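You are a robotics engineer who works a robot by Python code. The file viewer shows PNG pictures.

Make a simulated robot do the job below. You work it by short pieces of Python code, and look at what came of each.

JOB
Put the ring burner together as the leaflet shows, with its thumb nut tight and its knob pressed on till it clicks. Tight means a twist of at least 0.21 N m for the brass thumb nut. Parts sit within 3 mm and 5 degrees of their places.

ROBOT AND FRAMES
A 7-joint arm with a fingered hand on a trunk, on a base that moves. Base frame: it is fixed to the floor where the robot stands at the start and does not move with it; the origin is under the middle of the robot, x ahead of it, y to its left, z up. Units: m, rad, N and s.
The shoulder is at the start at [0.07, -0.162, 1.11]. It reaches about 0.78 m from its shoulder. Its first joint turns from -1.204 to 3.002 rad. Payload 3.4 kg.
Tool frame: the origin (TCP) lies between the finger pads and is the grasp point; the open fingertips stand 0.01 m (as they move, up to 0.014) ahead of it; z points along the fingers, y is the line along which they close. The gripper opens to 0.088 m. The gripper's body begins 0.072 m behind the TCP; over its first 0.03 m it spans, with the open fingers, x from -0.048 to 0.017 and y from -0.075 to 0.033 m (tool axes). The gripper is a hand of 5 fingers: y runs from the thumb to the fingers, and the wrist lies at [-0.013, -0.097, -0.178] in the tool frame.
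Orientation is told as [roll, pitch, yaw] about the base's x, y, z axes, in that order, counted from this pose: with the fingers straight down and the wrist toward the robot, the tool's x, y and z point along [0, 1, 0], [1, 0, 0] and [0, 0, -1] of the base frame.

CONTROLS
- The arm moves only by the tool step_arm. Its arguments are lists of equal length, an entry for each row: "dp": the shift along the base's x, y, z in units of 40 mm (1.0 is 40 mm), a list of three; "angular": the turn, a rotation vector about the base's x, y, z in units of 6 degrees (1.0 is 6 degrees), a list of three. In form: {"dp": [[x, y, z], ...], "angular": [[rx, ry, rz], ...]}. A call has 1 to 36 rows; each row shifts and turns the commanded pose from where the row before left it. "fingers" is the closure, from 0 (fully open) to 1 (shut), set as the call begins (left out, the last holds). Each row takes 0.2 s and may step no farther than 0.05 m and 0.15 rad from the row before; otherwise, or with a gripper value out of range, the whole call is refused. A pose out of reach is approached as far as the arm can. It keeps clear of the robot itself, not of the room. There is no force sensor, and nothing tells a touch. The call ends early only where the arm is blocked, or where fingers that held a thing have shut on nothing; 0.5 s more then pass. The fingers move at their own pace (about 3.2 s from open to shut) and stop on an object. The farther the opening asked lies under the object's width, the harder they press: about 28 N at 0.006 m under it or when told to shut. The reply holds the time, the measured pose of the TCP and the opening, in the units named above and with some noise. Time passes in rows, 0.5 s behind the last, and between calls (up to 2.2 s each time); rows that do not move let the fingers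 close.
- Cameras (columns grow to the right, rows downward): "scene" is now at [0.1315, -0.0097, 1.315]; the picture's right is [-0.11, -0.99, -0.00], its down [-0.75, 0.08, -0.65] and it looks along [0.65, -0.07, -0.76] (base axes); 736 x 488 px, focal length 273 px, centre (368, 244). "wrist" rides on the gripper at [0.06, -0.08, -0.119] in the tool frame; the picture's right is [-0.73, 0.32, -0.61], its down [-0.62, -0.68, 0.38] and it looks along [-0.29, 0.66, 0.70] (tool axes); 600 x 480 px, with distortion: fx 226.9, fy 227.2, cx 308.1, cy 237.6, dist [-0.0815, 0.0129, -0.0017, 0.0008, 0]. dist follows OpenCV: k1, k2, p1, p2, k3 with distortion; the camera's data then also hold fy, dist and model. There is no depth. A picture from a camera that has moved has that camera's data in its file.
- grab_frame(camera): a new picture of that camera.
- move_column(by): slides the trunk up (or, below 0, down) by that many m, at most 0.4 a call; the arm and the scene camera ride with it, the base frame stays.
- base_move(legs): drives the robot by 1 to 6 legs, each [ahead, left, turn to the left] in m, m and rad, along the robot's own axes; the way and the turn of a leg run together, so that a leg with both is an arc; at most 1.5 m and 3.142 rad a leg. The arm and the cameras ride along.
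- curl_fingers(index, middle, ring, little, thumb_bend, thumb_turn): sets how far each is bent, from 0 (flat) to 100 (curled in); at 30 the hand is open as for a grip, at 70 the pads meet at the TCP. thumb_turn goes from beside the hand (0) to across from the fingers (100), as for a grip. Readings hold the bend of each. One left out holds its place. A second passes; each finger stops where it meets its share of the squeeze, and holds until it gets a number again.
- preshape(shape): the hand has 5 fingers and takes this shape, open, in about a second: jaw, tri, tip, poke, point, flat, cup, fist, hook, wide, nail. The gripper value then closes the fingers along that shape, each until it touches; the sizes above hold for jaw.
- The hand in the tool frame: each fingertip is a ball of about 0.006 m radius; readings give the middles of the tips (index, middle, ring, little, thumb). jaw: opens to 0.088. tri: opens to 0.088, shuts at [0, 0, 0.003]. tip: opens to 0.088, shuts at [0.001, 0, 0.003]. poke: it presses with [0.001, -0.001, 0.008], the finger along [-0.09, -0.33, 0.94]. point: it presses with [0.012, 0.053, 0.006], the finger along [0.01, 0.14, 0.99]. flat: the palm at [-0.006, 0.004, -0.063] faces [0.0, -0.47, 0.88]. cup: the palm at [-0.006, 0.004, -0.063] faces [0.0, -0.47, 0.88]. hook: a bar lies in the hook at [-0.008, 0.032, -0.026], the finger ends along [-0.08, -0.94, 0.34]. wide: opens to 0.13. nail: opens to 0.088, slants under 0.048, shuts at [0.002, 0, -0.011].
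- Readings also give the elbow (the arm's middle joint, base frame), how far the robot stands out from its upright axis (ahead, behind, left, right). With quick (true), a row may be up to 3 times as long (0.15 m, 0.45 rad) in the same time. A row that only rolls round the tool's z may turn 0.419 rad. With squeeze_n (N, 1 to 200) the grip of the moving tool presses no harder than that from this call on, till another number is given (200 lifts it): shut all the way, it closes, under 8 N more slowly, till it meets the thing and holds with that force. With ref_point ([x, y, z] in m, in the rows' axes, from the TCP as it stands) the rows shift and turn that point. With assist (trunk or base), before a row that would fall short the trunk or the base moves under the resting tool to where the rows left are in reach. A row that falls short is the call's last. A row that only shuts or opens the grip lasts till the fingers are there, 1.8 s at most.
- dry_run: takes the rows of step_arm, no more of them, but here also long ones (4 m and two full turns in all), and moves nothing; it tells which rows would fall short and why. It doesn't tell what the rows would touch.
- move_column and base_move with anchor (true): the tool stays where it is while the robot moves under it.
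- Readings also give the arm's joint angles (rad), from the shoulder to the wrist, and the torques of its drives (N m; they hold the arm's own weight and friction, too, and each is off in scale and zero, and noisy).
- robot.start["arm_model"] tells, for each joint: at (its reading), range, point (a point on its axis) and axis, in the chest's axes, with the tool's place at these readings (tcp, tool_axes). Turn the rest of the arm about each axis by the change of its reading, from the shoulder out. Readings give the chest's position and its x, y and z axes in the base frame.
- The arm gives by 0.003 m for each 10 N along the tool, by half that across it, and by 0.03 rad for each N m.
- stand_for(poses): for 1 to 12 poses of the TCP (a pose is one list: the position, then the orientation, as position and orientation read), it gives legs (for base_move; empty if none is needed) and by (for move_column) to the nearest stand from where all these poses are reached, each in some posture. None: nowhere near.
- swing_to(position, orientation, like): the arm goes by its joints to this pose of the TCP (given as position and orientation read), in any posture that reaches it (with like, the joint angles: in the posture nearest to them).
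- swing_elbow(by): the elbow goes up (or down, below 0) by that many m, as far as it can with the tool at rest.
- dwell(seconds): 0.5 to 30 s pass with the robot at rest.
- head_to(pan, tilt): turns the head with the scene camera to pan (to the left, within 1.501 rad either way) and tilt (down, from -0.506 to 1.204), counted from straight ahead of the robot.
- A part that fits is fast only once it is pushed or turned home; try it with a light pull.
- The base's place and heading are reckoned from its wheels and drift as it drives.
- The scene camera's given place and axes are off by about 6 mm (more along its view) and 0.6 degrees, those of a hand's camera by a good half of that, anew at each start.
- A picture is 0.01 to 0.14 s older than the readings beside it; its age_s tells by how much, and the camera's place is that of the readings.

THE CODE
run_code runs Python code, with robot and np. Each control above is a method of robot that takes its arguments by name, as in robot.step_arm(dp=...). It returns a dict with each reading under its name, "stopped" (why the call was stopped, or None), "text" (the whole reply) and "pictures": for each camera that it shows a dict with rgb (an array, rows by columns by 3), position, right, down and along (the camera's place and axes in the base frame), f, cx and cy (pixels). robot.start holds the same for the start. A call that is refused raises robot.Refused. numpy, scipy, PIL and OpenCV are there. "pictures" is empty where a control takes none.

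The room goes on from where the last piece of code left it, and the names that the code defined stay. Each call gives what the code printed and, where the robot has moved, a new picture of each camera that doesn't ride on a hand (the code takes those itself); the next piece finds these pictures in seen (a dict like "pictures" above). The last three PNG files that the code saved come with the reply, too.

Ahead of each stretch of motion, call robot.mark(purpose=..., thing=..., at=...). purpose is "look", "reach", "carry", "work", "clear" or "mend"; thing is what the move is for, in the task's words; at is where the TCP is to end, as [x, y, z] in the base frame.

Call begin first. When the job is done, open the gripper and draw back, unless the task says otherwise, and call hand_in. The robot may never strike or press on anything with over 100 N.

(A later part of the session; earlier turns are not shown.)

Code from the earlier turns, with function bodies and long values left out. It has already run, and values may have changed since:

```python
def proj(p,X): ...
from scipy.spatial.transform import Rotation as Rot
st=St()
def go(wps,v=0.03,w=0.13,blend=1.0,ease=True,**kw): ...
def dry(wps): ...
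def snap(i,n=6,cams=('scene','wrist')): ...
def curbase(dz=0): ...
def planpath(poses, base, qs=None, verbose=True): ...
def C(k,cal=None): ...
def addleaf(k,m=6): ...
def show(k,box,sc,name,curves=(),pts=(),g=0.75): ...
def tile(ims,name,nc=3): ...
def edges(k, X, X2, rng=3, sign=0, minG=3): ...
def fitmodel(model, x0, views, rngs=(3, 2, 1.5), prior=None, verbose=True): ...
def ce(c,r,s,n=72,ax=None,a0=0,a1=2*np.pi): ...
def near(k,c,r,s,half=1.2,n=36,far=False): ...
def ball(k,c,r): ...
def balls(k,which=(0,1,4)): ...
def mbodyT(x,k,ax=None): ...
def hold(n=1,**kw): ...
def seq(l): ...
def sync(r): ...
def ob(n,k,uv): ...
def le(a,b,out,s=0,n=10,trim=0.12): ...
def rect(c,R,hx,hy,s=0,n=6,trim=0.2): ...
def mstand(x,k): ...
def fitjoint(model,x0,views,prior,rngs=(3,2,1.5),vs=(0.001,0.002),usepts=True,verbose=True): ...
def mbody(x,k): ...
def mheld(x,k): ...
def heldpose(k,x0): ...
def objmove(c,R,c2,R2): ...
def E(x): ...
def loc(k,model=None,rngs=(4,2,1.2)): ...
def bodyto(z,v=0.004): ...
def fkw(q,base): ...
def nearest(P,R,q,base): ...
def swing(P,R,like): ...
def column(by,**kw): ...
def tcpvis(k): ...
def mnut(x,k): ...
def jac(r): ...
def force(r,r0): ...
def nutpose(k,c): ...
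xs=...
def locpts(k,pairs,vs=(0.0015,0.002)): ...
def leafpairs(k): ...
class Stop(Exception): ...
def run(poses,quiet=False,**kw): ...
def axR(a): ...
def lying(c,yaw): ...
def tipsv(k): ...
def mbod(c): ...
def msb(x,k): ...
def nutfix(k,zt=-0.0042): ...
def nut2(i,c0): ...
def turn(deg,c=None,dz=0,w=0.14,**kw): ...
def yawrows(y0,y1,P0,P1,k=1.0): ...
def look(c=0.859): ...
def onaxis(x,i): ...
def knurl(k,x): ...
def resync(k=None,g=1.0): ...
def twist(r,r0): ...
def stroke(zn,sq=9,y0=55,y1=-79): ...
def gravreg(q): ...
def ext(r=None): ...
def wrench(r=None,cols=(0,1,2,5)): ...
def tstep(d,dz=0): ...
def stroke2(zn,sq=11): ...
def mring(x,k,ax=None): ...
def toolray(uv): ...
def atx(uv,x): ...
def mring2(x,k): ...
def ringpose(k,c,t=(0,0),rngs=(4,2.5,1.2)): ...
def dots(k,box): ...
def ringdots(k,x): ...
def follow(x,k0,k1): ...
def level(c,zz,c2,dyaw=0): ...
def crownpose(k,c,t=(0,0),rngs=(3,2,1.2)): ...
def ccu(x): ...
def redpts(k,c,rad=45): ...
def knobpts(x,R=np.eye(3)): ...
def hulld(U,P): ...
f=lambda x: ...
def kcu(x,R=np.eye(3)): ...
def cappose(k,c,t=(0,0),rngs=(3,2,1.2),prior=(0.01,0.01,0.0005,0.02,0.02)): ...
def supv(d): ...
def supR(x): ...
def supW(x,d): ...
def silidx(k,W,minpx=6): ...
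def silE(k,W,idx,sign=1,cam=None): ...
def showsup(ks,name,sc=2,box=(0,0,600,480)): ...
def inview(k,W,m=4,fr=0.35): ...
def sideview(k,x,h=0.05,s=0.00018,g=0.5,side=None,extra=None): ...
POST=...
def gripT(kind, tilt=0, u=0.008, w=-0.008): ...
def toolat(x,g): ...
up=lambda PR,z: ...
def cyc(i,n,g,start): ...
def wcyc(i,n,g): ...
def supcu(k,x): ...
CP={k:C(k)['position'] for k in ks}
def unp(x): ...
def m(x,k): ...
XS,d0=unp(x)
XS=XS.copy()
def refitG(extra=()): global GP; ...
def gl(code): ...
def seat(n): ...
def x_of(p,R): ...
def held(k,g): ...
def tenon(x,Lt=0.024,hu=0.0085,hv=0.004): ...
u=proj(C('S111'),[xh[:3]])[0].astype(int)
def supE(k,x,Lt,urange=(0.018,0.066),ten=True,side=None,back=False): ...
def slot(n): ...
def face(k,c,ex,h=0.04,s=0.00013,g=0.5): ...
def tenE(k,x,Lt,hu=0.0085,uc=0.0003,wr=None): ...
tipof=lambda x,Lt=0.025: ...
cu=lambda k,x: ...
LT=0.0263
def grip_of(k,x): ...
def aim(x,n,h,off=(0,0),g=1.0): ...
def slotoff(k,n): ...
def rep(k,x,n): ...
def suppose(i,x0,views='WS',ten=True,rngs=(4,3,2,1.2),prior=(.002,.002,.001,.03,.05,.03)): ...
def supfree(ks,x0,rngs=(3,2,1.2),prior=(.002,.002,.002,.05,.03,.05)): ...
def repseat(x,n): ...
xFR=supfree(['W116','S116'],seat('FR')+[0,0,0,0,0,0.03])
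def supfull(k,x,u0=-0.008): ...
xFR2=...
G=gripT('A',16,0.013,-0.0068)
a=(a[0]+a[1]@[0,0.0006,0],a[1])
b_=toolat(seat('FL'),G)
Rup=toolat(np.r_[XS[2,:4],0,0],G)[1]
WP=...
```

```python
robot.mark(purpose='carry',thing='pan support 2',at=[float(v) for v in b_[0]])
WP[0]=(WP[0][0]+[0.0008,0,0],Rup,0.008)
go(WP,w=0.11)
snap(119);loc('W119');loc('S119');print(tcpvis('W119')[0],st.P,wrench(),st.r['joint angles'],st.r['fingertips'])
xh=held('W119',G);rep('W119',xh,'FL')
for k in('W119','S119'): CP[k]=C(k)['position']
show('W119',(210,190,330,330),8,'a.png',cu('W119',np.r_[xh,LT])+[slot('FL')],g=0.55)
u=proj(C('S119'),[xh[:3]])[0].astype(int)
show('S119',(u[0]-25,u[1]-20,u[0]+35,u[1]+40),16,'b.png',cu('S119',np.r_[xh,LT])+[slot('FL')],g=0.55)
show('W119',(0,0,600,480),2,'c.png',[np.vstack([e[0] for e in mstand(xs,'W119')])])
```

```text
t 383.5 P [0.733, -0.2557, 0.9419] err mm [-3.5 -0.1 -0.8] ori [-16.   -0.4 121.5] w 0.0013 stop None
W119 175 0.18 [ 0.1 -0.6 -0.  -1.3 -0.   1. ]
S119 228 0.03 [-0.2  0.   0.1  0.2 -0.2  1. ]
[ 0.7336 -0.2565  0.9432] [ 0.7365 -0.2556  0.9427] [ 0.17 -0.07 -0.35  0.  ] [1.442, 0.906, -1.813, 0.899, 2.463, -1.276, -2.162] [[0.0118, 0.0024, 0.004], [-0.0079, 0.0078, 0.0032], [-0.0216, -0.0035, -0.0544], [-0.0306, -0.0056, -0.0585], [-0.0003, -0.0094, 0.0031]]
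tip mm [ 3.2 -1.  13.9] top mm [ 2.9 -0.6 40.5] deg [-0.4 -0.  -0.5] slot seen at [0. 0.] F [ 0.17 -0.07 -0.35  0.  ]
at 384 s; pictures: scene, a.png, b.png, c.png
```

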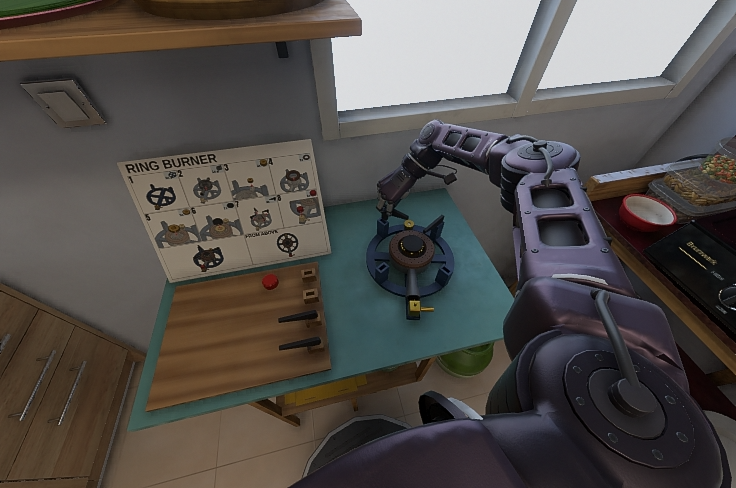

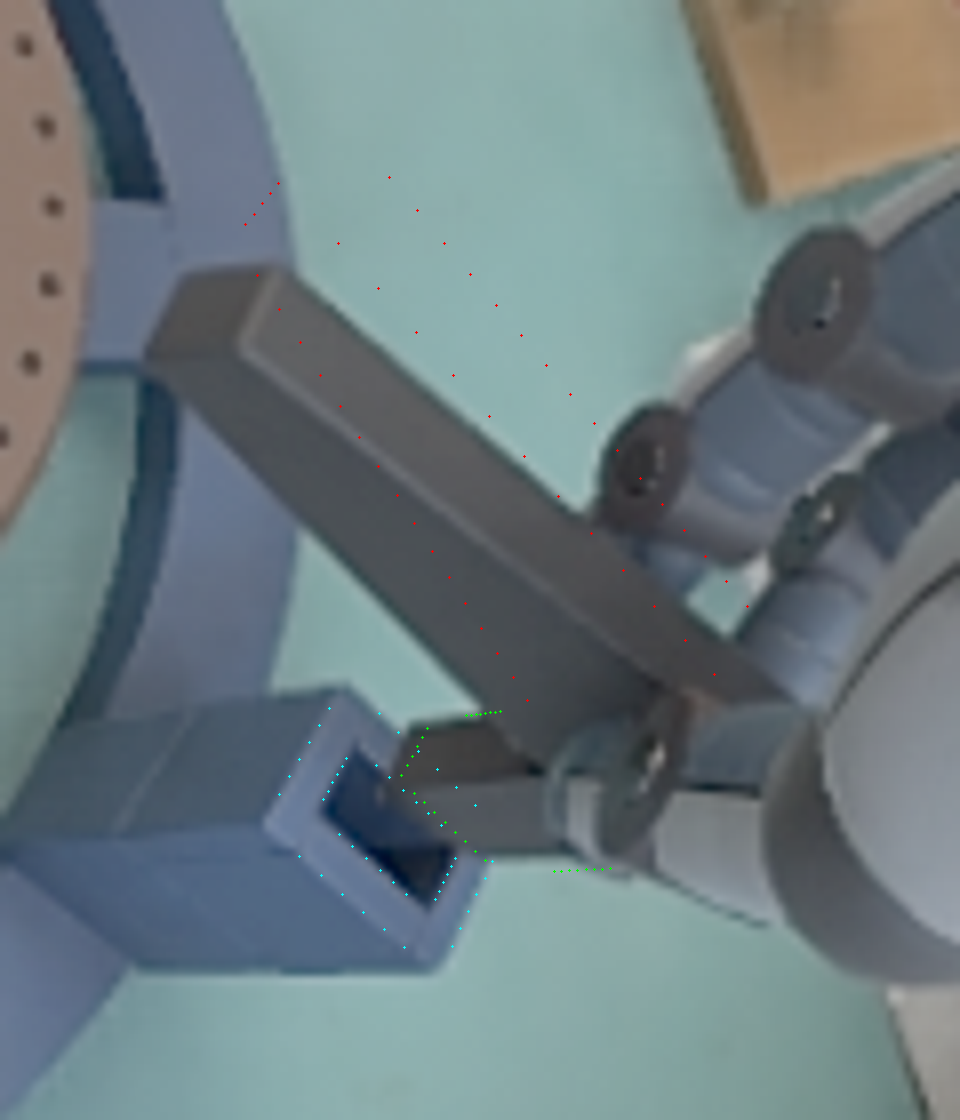

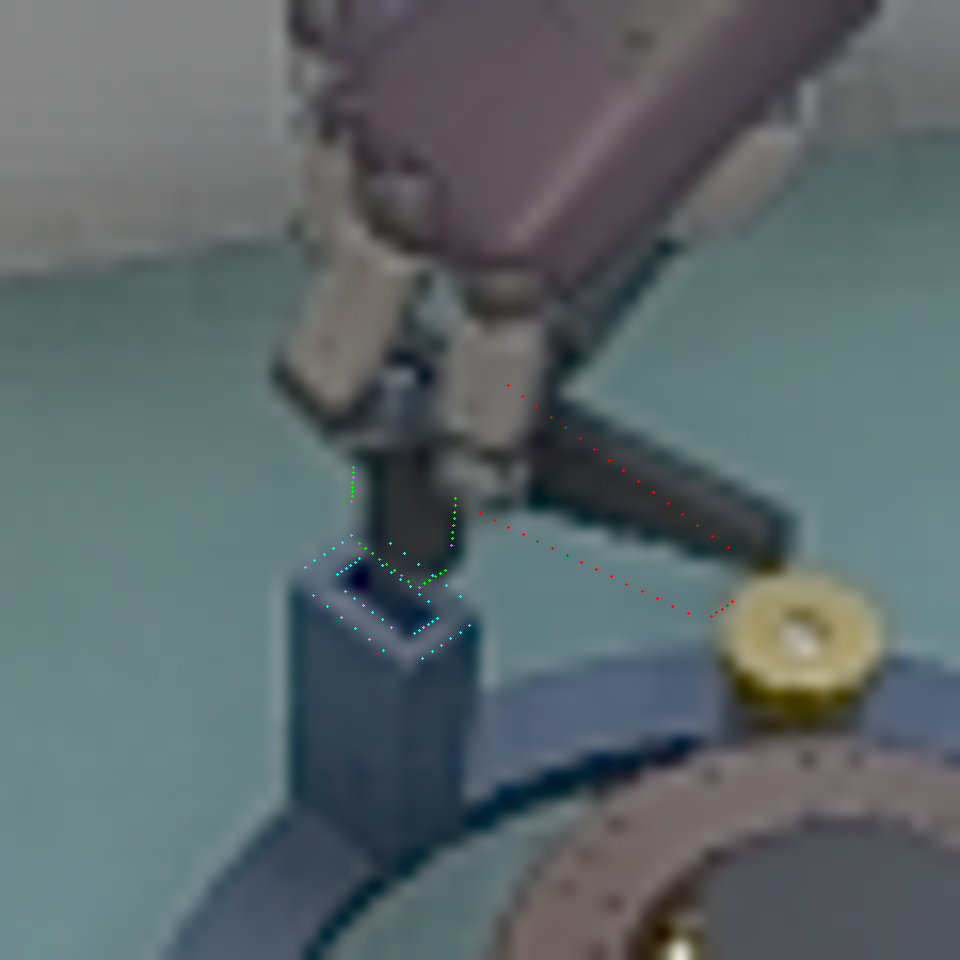

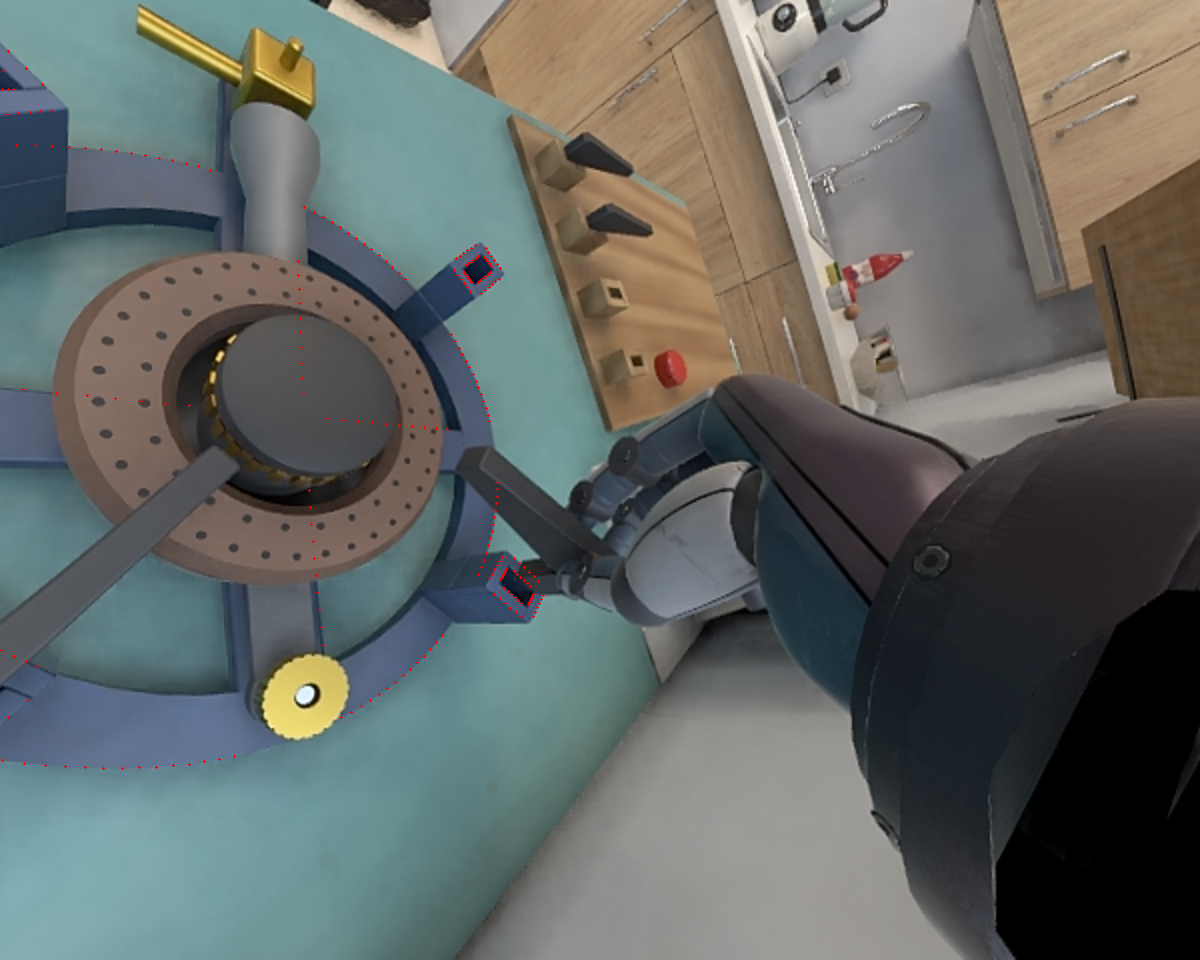

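```python
xi=xh.copy();pv=xh[:3]+supR(xh)@[0.006,0,0];xi[3]+=np.radians(15);xi[:3]=pv-supR(xi)@[0.006,-0.001,0]
xa=suppose(119,xi,'WS',rngs=(4,3),prior=(.003,.003,.002,.1,.05,.05));xa=suppose(119,xa,'WS',rngs=(2,1.2,1.0),prior=(.003,.003,.002,.1,.05,.05));rep('W119',xa,'FL')
show('W119',(210,190,330,330),8,'a.png',cu('W119',np.r_[xa,LT])+[slot('FL')],g=0.55)
show('S119',(u[0]-25,u[1]-20,u[0]+35,u[1]+40),16,'b.png',cu('S119',np.r_[xa,LT])+[slot('FL')],g=0.55)
Gh=grip_of('W119',xa);print(Gh[0],np.degrees(Rot.from_matrix(Gh[1]@G[1].T).as_rotvec()))
print(np.round((np.array(st.r['fingertips'])@Gh[1].T+Gh[0])[[0,1,4]],4))
# first support again with this view from above
def topE(k,x,u0=0.005):
    W=supW(x,d0);R=supR(x);Wp=lambda p:x[:3]+R@np.array(p);cam=R.T@(CP[k]-x[:3])
    return supE(k,x,0,(u0,0.059))[:2] if abs(cam[1])>0.008 else [le(Wp([u0,s*0.004,-0.0006]),Wp([0.06,s*0.004,-0.0006]),R@[0,s,0],0,16,0) for s in(1,-1)]
print(supR(xFR2).T@(CP['W119']-xFR2[:3]))
xFR3=fitmodel(lambda x,k:topE(k,x,0.015) if k=='W119' else supfull(k,x,0.0),xFR2,['W116','S116','W119','S119'],rngs=(3,2,1.2),prior=(.002,.002,.003,.05,.03,.08));repseat(xFR3,'FR')
show('W119',(0,200,160,370),6,'c.png',[supcu('W119',xFR3),slot('FR')],g=0.55)
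```

```text
{'W119': (65, 0.16), 'S119': (55, 0.22)}
{'W119': (66, 0.03), 'S119': (61, 0.19)}
tip mm [ 5.2 -0.2 14.1] top mm [ 4.7  0.8 40.8] deg [-1.2 -0.2  9.3] slot seen at [0. 0.] F [ 0.17 -0.07 -0.35  0.  ]
[ 0.0108 -0.0032 -0.0072] [ 0.8366  0.2322 -9.7239]
[[ 0.0205 -0.0072 -0.0143]
 [ 0.0012 -0.0094 -0.0081]
 [ 0.0113  0.0063 -0.0099]]
[ 0.0232 -0.0041  0.1342]
{'W116': (45, 0.13), 'S116': (48, 0.18), 'W119': (23, 0.19), 'S119': (47, 0.18)}
FR top mm [0.6 0.1 1.7] deg [-0.   0.3  1.5]
at 384 s; pictures: a.png, b.png, c.png
```

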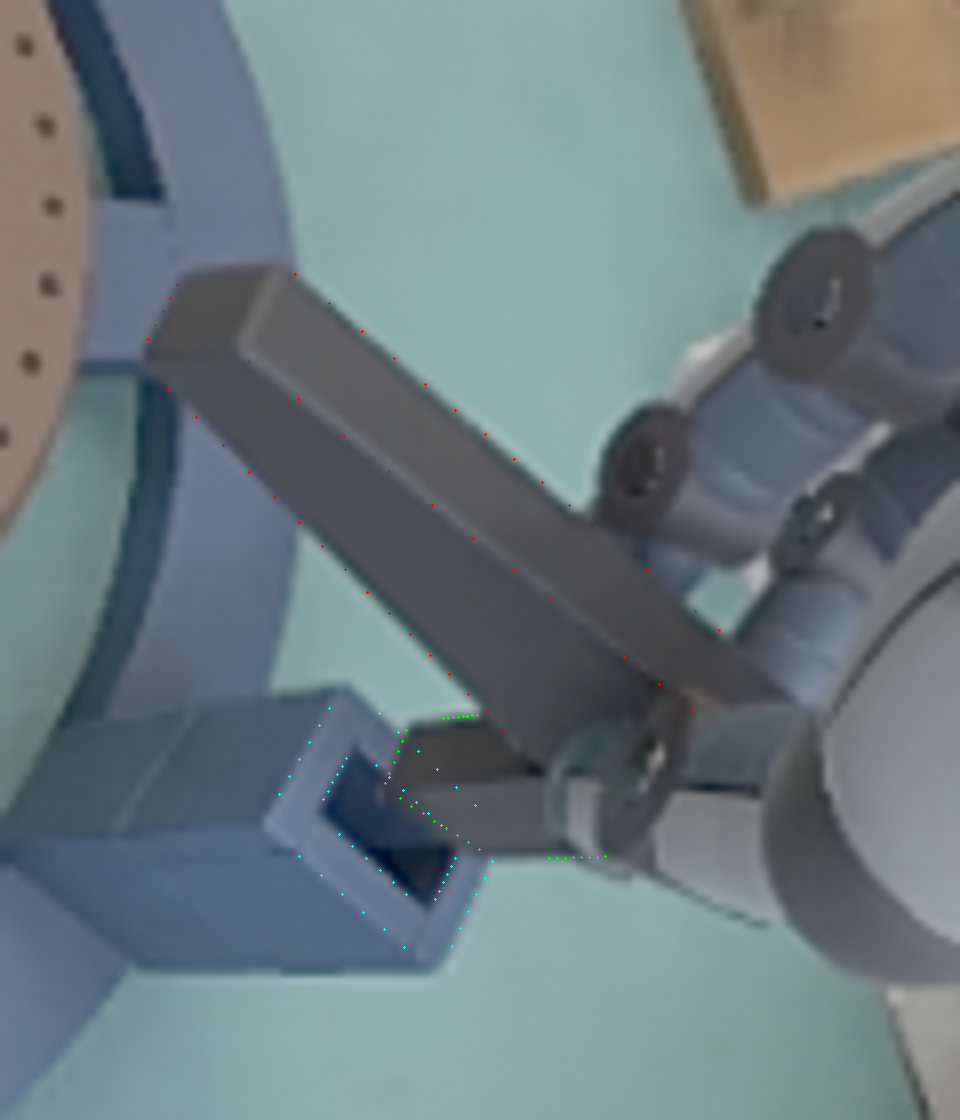

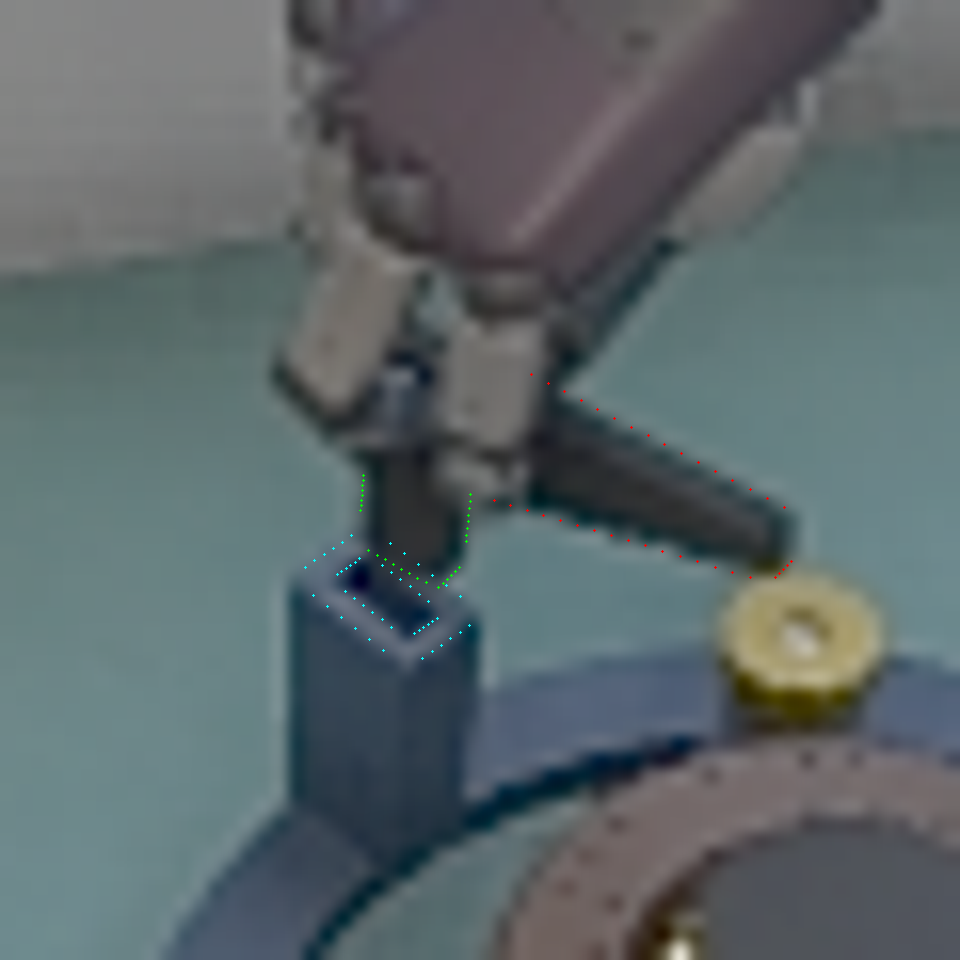

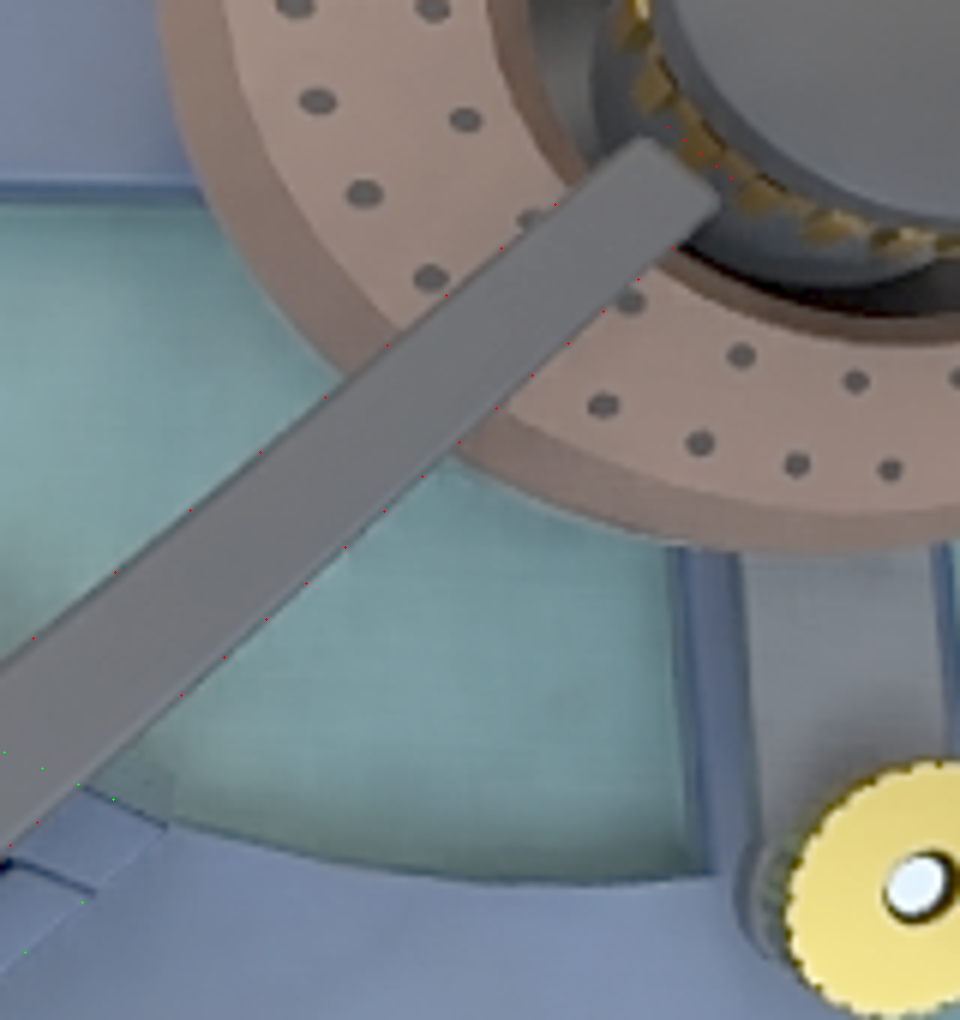

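```python
go([aim(xa,'FL',0.0045,(0.0002,0))],v=0.005,w=0.06)
def look(i,n,G_,ten=True,rngs=(2,1.2,1.0),vw='WS',box=(210,190,330,330)):
    snap(i);w_,s_='W%d'%i,'S%d'%i;loc(w_);loc(s_);x0=held(w_,G_);rep(w_,x0,n);print(st.r['fingertips'][:2],st.r['fingertips'][4],st.r['joint angles'])
    x1=suppose(i,x0,vw,ten=ten,rngs=rngs,prior=(.002,.002,.001,.05,.03,.03) if ten else (.001,.001,.0005,.05,.01,.02));rep(w_,x1,n)
    show(w_,box,8,'a.png',cu(w_,np.r_[x1,LT])+[slot(n)],g=0.55)
    u=proj(C(s_),[POST[n][0]])[0].astype(int)
    show(s_,(u[0]-35,u[1]-40,u[0]+35,u[1]+25),13,'b.png',cu(s_,np.r_[x1,LT])+[slot(n)],g=0.55)
    return x1
xa=look(120,'FL',Gh)
```

```text
t 384.9 P [0.7379, -0.2532, 0.933] err mm [-1.8 -1.8  0. ] ori [-16.4   1.  112.1] w 0.0016 stop None
W120 149 0.18 [-0.7  0.1  0.7 -1.8 -2.6  0.3]
S120 215 0.17 [-0.2 -0.  -0.1  0.1 -0.3  0.7]
tip mm [0.1 0.5 4.8] top mm [-0.3  0.2 31.5] deg [ 0.3 -0.1 -0.1] slot seen at [0.1 0.1] F [-0.16 -0.58 -0.31  0.01]
[[0.0118, 0.0024, 0.004], [-0.0066, 0.0069, 0.0033]] [0.0012, -0.0105, 0.0029] [1.468, 0.955, -1.878, 1.038, 2.461, -1.07, -2.009]
{'W120': (67, 0.17), 'S120': (53, 0.17)}
tip mm [1.  0.9 4.2] top mm [-0.  -0.3 30.8] deg [ 1.4 -0.9 -0.1] slot seen at [0.1 0.1] F [-0.16 -0.58 -0.31  0.01]
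at 385 s; pictures: scene, a.png, b.png
```

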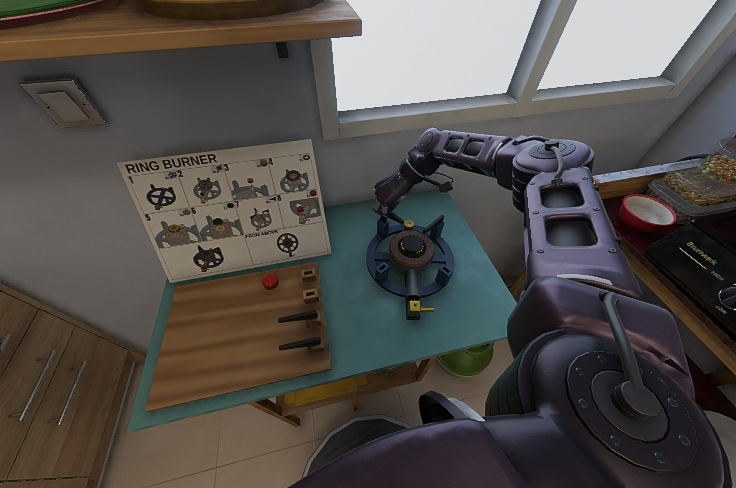

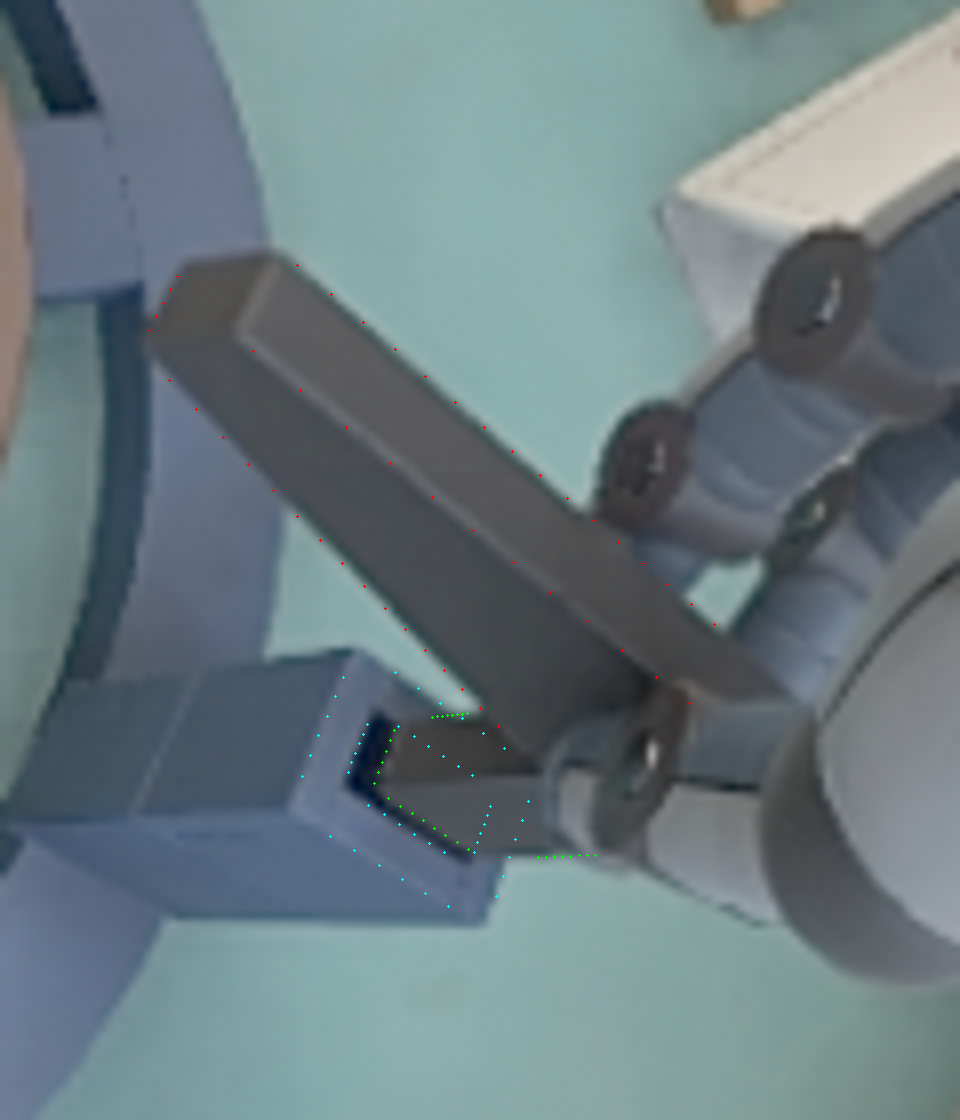

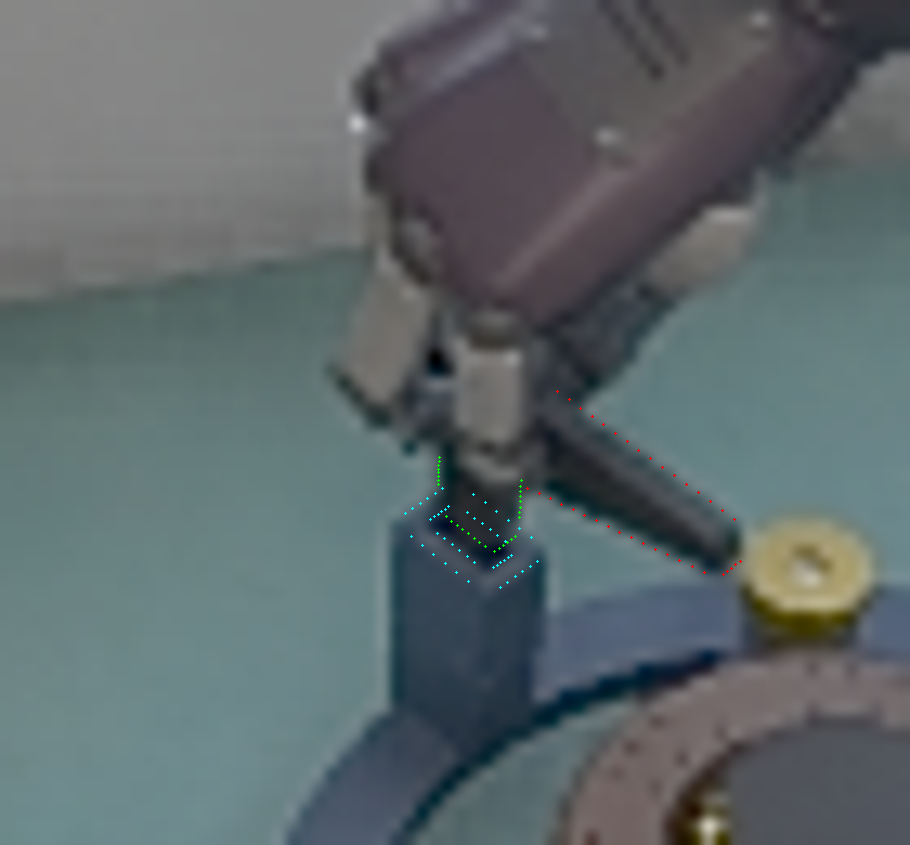

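```python
xm=(xa+held('W120',Gh))/2;Gh=grip_of('W120',xm)
go([aim(xm,'FL',0.002,(0.0001,0.0001)),aim(xm,'FL',-0.004,(0.0001,0.0001))],v=0.0025,w=0.03,blend=0)
xa=look(121,'FL',Gh,ten=False)
```

```text
t 386.2 P [0.737, -0.2507, 0.9253] err mm [-2.8  0.6  0.8] ori [-16.7   0.3 112.6] w 0.0017 stop None
W121 144 0.13 [ 0.1 -0.3 -0.7 -0.7 -0.  -0.4]
S121 215 0.15 [-0.2  0.   0.1  0.  -0.2  0.8]
tip mm [-0.4 -0.3 -3.4] top mm [-0.6 -0.4 23.3] deg [0.1 0.1 0.4] slot seen at [0.1 0. ] F [ 0.16 -0.08 -0.03  0.09]
[[0.0118, 0.0024, 0.004], [-0.0066, 0.0069, 0.0033]] [0.0012, -0.0105, 0.0029] [1.433, 0.946, -1.859, 1.011, 2.478, -1.075, -2.047]
{'W121': (46, 0.04), 'S121': (35, 0.12)}
tip mm [-0.2 -0.5 -3. ] top mm [-0.1 -0.2 23.7] deg [-0.4  0.4 -0.6] slot seen at [0.1 0. ] F [ 0.16 -0.08 -0.03  0.09]
at 386 s; pictures: scene, a.png, b.png
```

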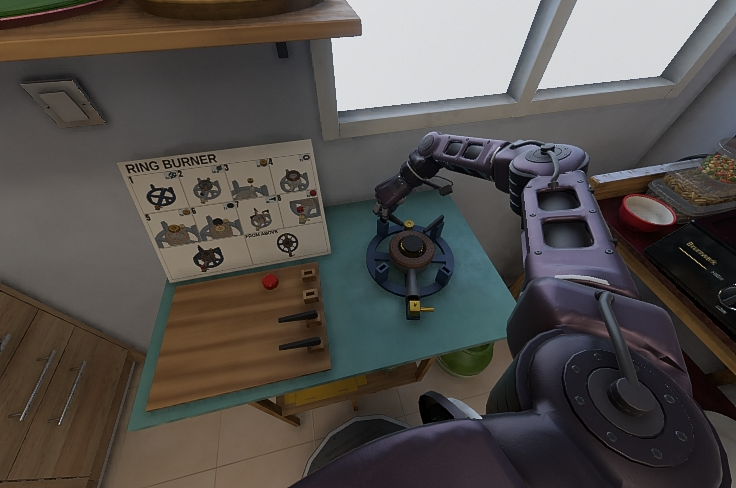

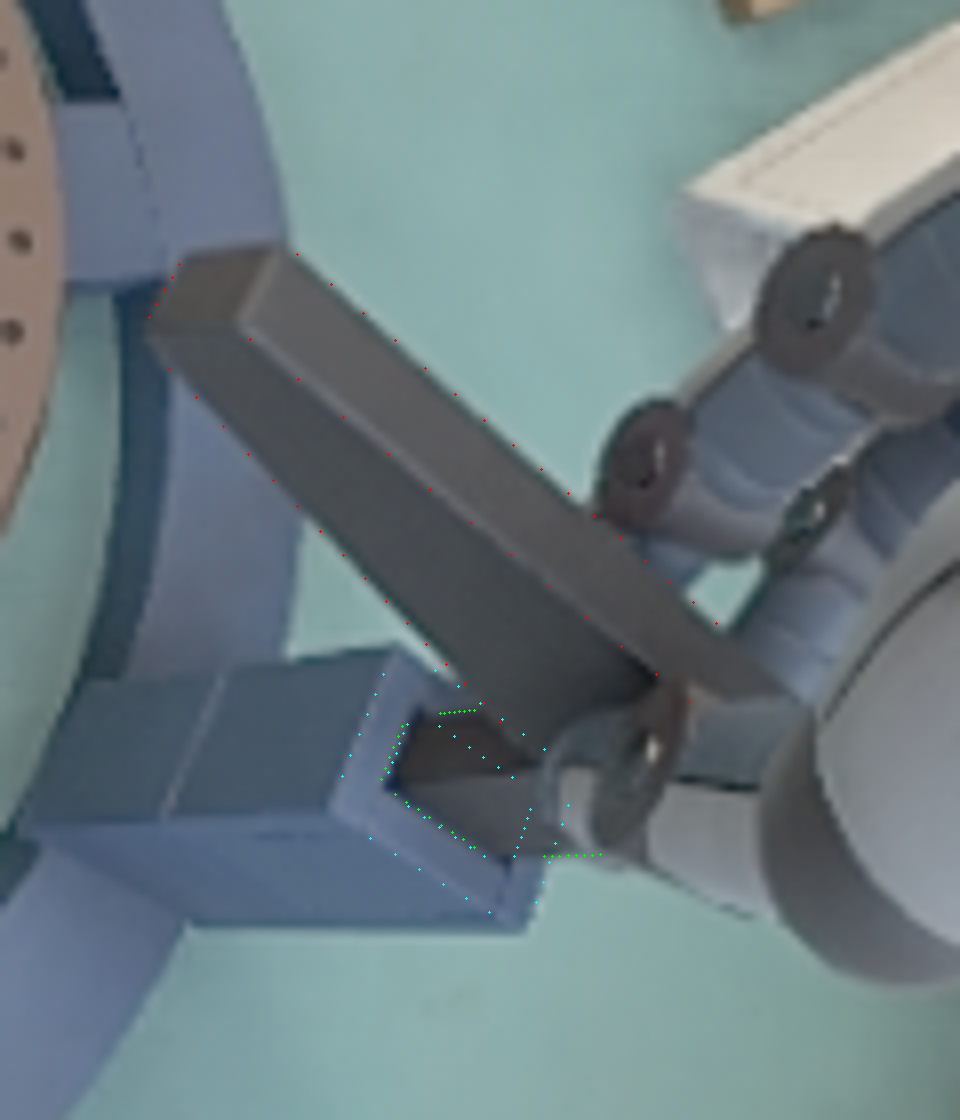

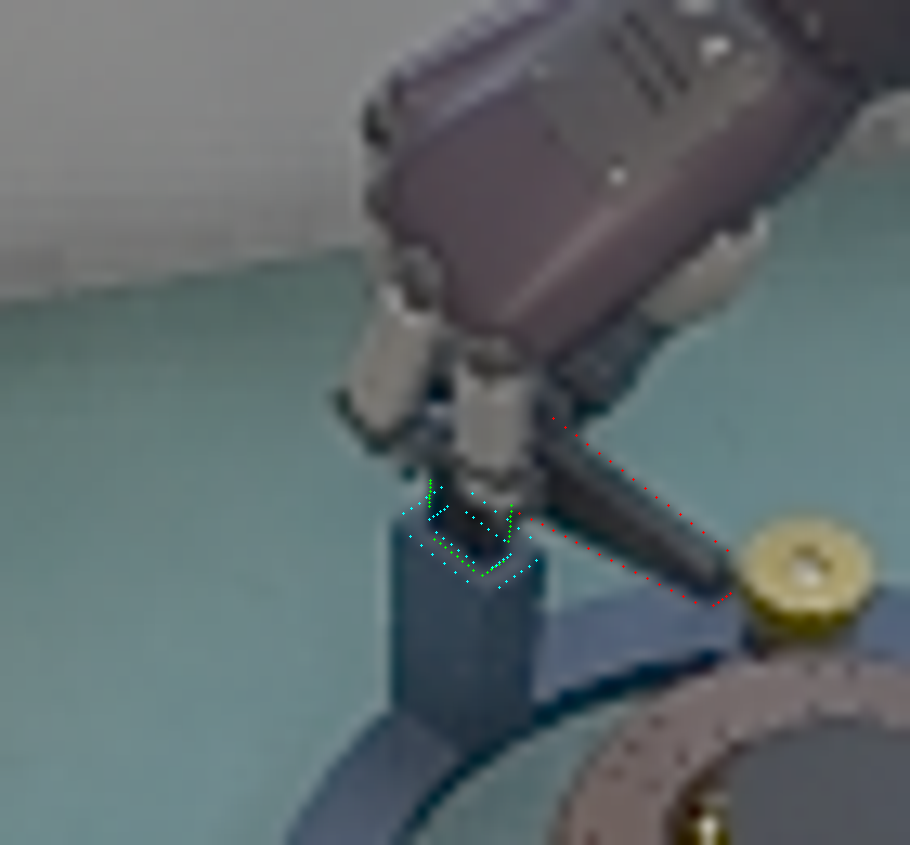

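```python
Gh=grip_of('W121',xa)
go([(st.P+[0,0,-0.0238],None)],v=0.004,blend=0)
xa=look(122,'FL',Gh,ten=False,rngs=(3,2,1.2))
```

```text
t 388.0 P [0.7371, -0.2512, 0.904] err mm [-2.7  0.1  3.3] ori [-16.9   0.2 112.5] w 0.002 stop None
W122 121 0.18 [ 0.6 -0.2 -0.6 -0.7 -0.3  0.9]
S122 202 0.18 [-0.1 -0.1 -0.2 -0.2 -0.6  0.5]
tip mm [  0.   -0.2 -24.6] top mm [0.2 0.2 2.1] deg [-0.5  0.6 -0.8] slot seen at [0.7 0.2] F [ 0.95 -0.5   5.7   0.04]
[[0.0118, 0.0024, 0.004], [-0.0066, 0.0069, 0.0033]] [0.0012, -0.0105, 0.0029] [1.365, 0.918, -1.829, 0.953, 2.494, -1.065, -2.098]
{'W122': (45, 0.02), 'S122': (28, 0.18)}
tip mm [  0.1  -1.  -24.7] top mm [ 0.2 -0.1  1.9] deg [-1.   0.5 -0.4] slot seen at [0.7 0.2] F [ 0.95 -0.5   5.7   0.04]
at 388 s; pictures: scene, a.png, b.png
```

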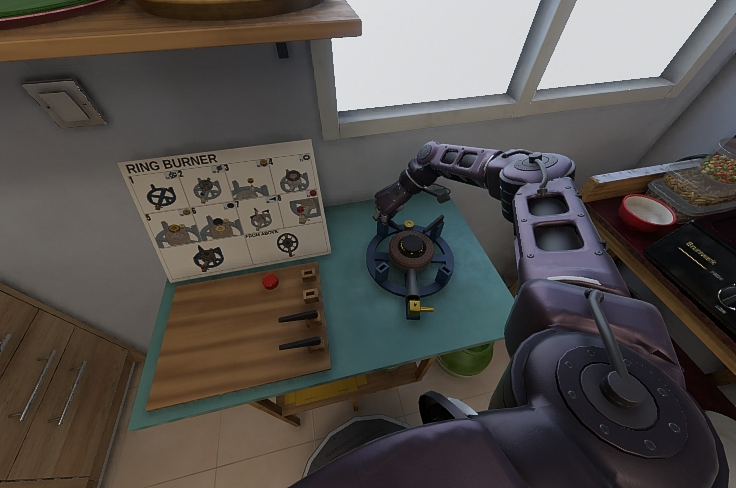

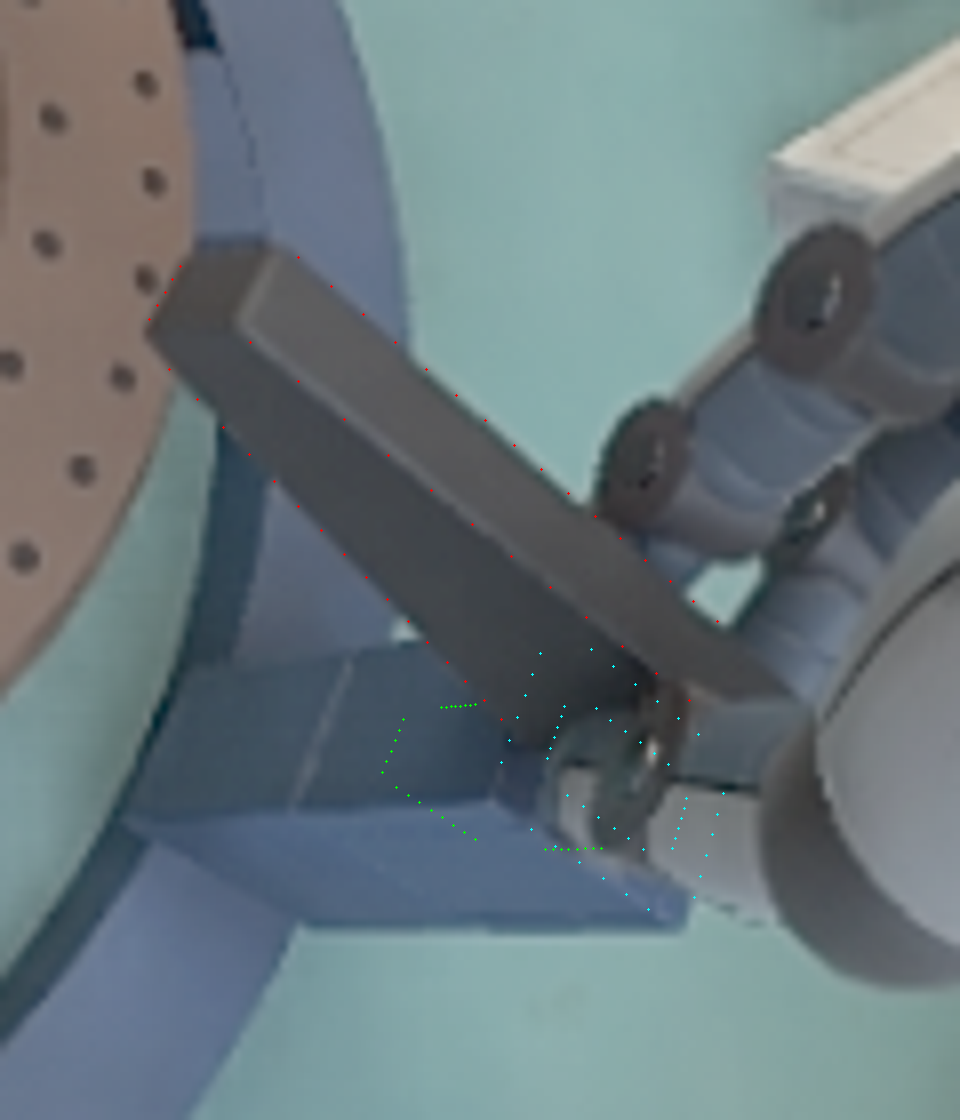

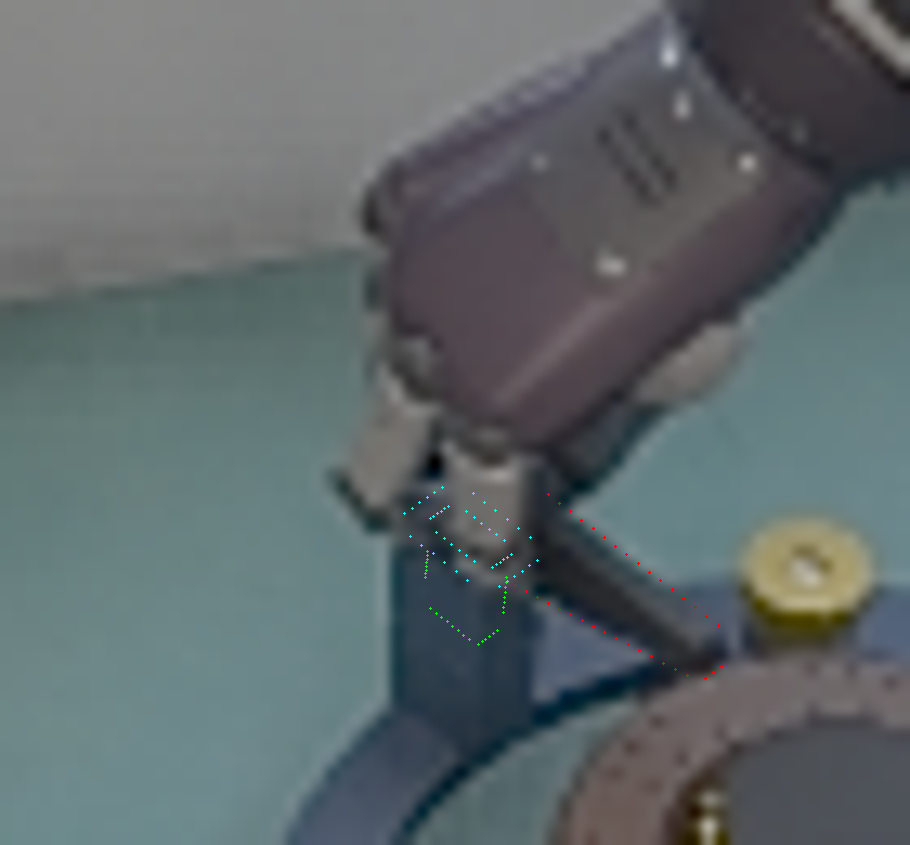

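```python
robot.mark(purpose='clear',thing='pan support 2',at=[float(v) for v in st.P+[0,0,0.047]])
run([(st.P+[0,0,0.002],st.R)]*4,fingers=0.66)
go([(st.P+[0,0,0.045],None)],v=0.018)
snap(123);loc('W123');loc('S123')
for k in('W123','S123'): CP[k]=C(k)['position']
xFL=fitmodel(lambda x,k:supfull(k,x,0.0),xa,['W123','S123'],rngs=(2,1.5,1),prior=(.002,.002,.003,.05,.03,.08));repseat(xFL,'FL')
show('W123',(150,190,340,350),6,'a.png',[supcu('W123',xFL)],g=0.55)
resync('W123')
for tl in (0,5,10):
    dry(wcyc(1,'NR',gripT('B',tl,0.011,-0.007)))
    poses,s_=cyc(1,'NR',gripT('B',tl,0.011,-0.007),(st.P,st.R));print(tl,planpath(poses,curbase(),np.array(st.r['joint angles']))[1])
```

```text
t 389.2 P [0.7373, -0.2506, 0.9038] err mm [-2.5  0.7  1.1] ori [-16.8   0.3 112.5] w 0.0296 stop None
t 390.5 P [0.7372, -0.2505, 0.9493] err mm [-2.6  0.8  1.6] ori [-16.8   0.3 112.5] w 0.0291 stop None
W123 136 0.18 [-0.6  0.  -0.3 -2.4 -1.5  1.5]
S123 202 0.18 [-0.1 -0.1 -0.  -0.4 -0.3  0.2]
{'W123': (45, 0.15), 'S123': (51, 0.02)}
FL top mm [ 1.4 -0.7  1.3] deg [-1.6 -1.2  0. ]
every row is in reach
fingertips at the last pose, as now bent (base frame): [[0.557, -0.344, 0.956], [0.57, -0.337, 0.956], [0.596, -0.352, 1.006], [0.605, -0.348, 1.011], [0.586, -0.376, 0.956]]
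0 0.09
every row is in reach
fingertips at the last pose, as now bent (base frame): [[0.557, -0.344, 0.956], [0.57, -0.336, 0.957], [0.592, -0.354, 1.008], [0.601, -0.35, 1.014], [0.586, -0.376, 0.956]]
5 0.14
every row is in reach
fingertips at the last pose, as now bent (base frame): [[0.557, -0.344, 0.955], [0.57, -0.336, 0.958], [0.588, -0.357, 1.009], [0.596, -0.353, 1.016], [0.586, -0.376, 0.956]]
10 0.18
at 391 s; pictures: scene, a.png
```

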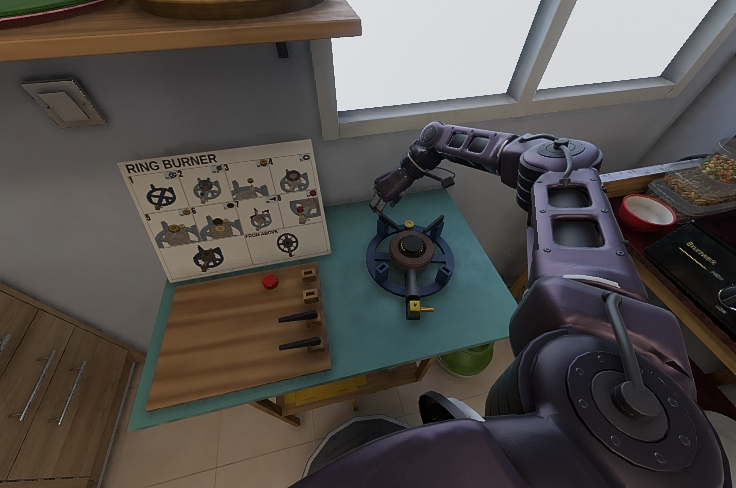

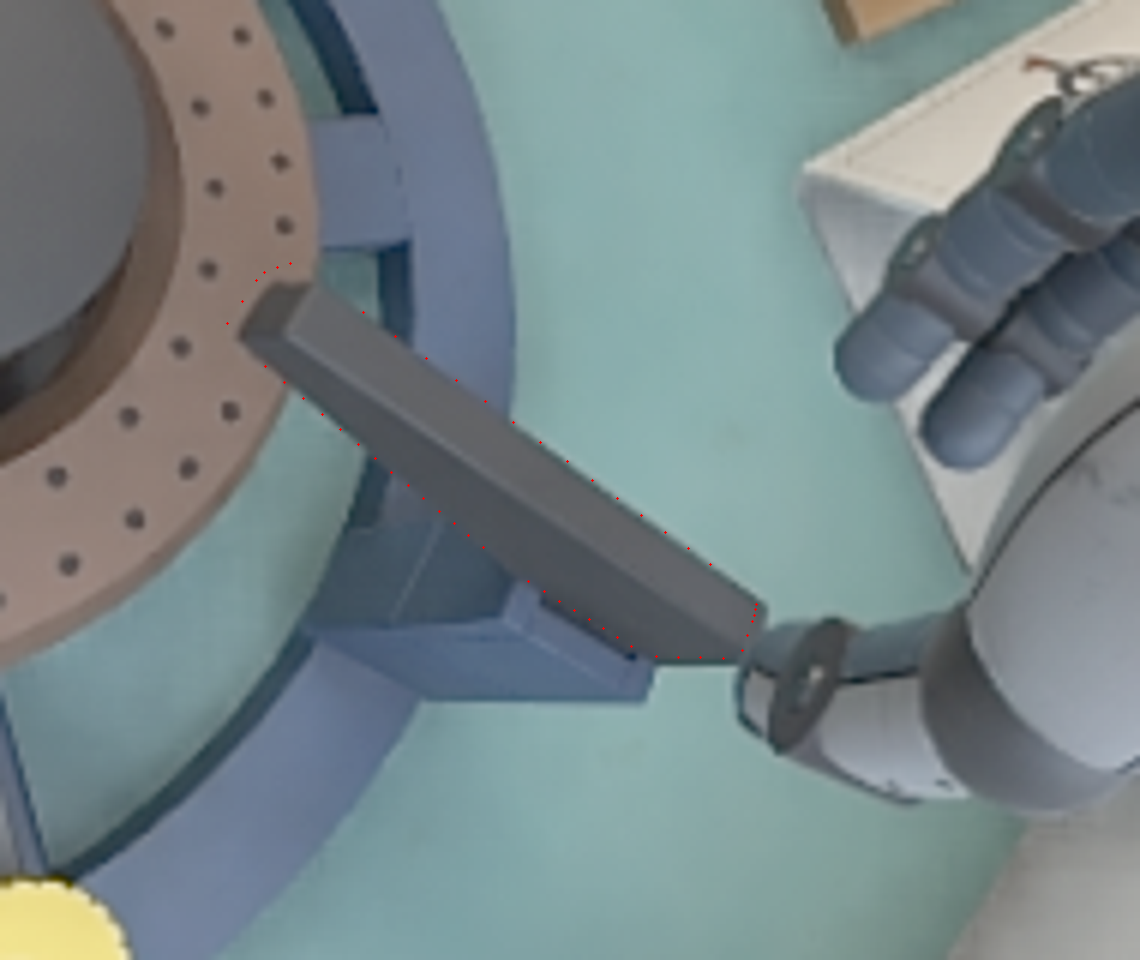

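```python
G=gripT('B',7,0.011,-0.007);a=toolat(XS[1],G)
robot.mark(purpose='reach',thing='pan support 3',at=[float(v) for v in a[0]])
go([(a[0]+[0.015,-0.015,0.075],a[1],0.036),(a[0]+[0,0,0.05],None,0.02),(a[0]+[0,0,0.03],None,0.014)],fingers=0.66)
snap(124);print(tcpvis('W124')[0],st.P,st.r['joint angles'],wrench())
show('W124',(0,0,600,480),2,'b.png')
show('W124',(150,140,380,380),5,'a.png',[supcu('W124',x) for x in XS[0:2]]+balls('W124'),g=0.55)
```

```text
t 393.7 P [0.5179, -0.0255, 0.9026] err mm [ 0.7 -0.5  0.1] ori [  -4.     0.1 -178.4] w 0.0291 stop None
[ 0.5184 -0.0252  0.9019] [ 0.5172 -0.025   0.9025] [1.55, 0.377, -2.059, 1.475, 2.288, -1.241, -2.079] [-0.43  0.08  0.5  -0.04]
at 394 s; pictures: scene, b.png, a.png
```

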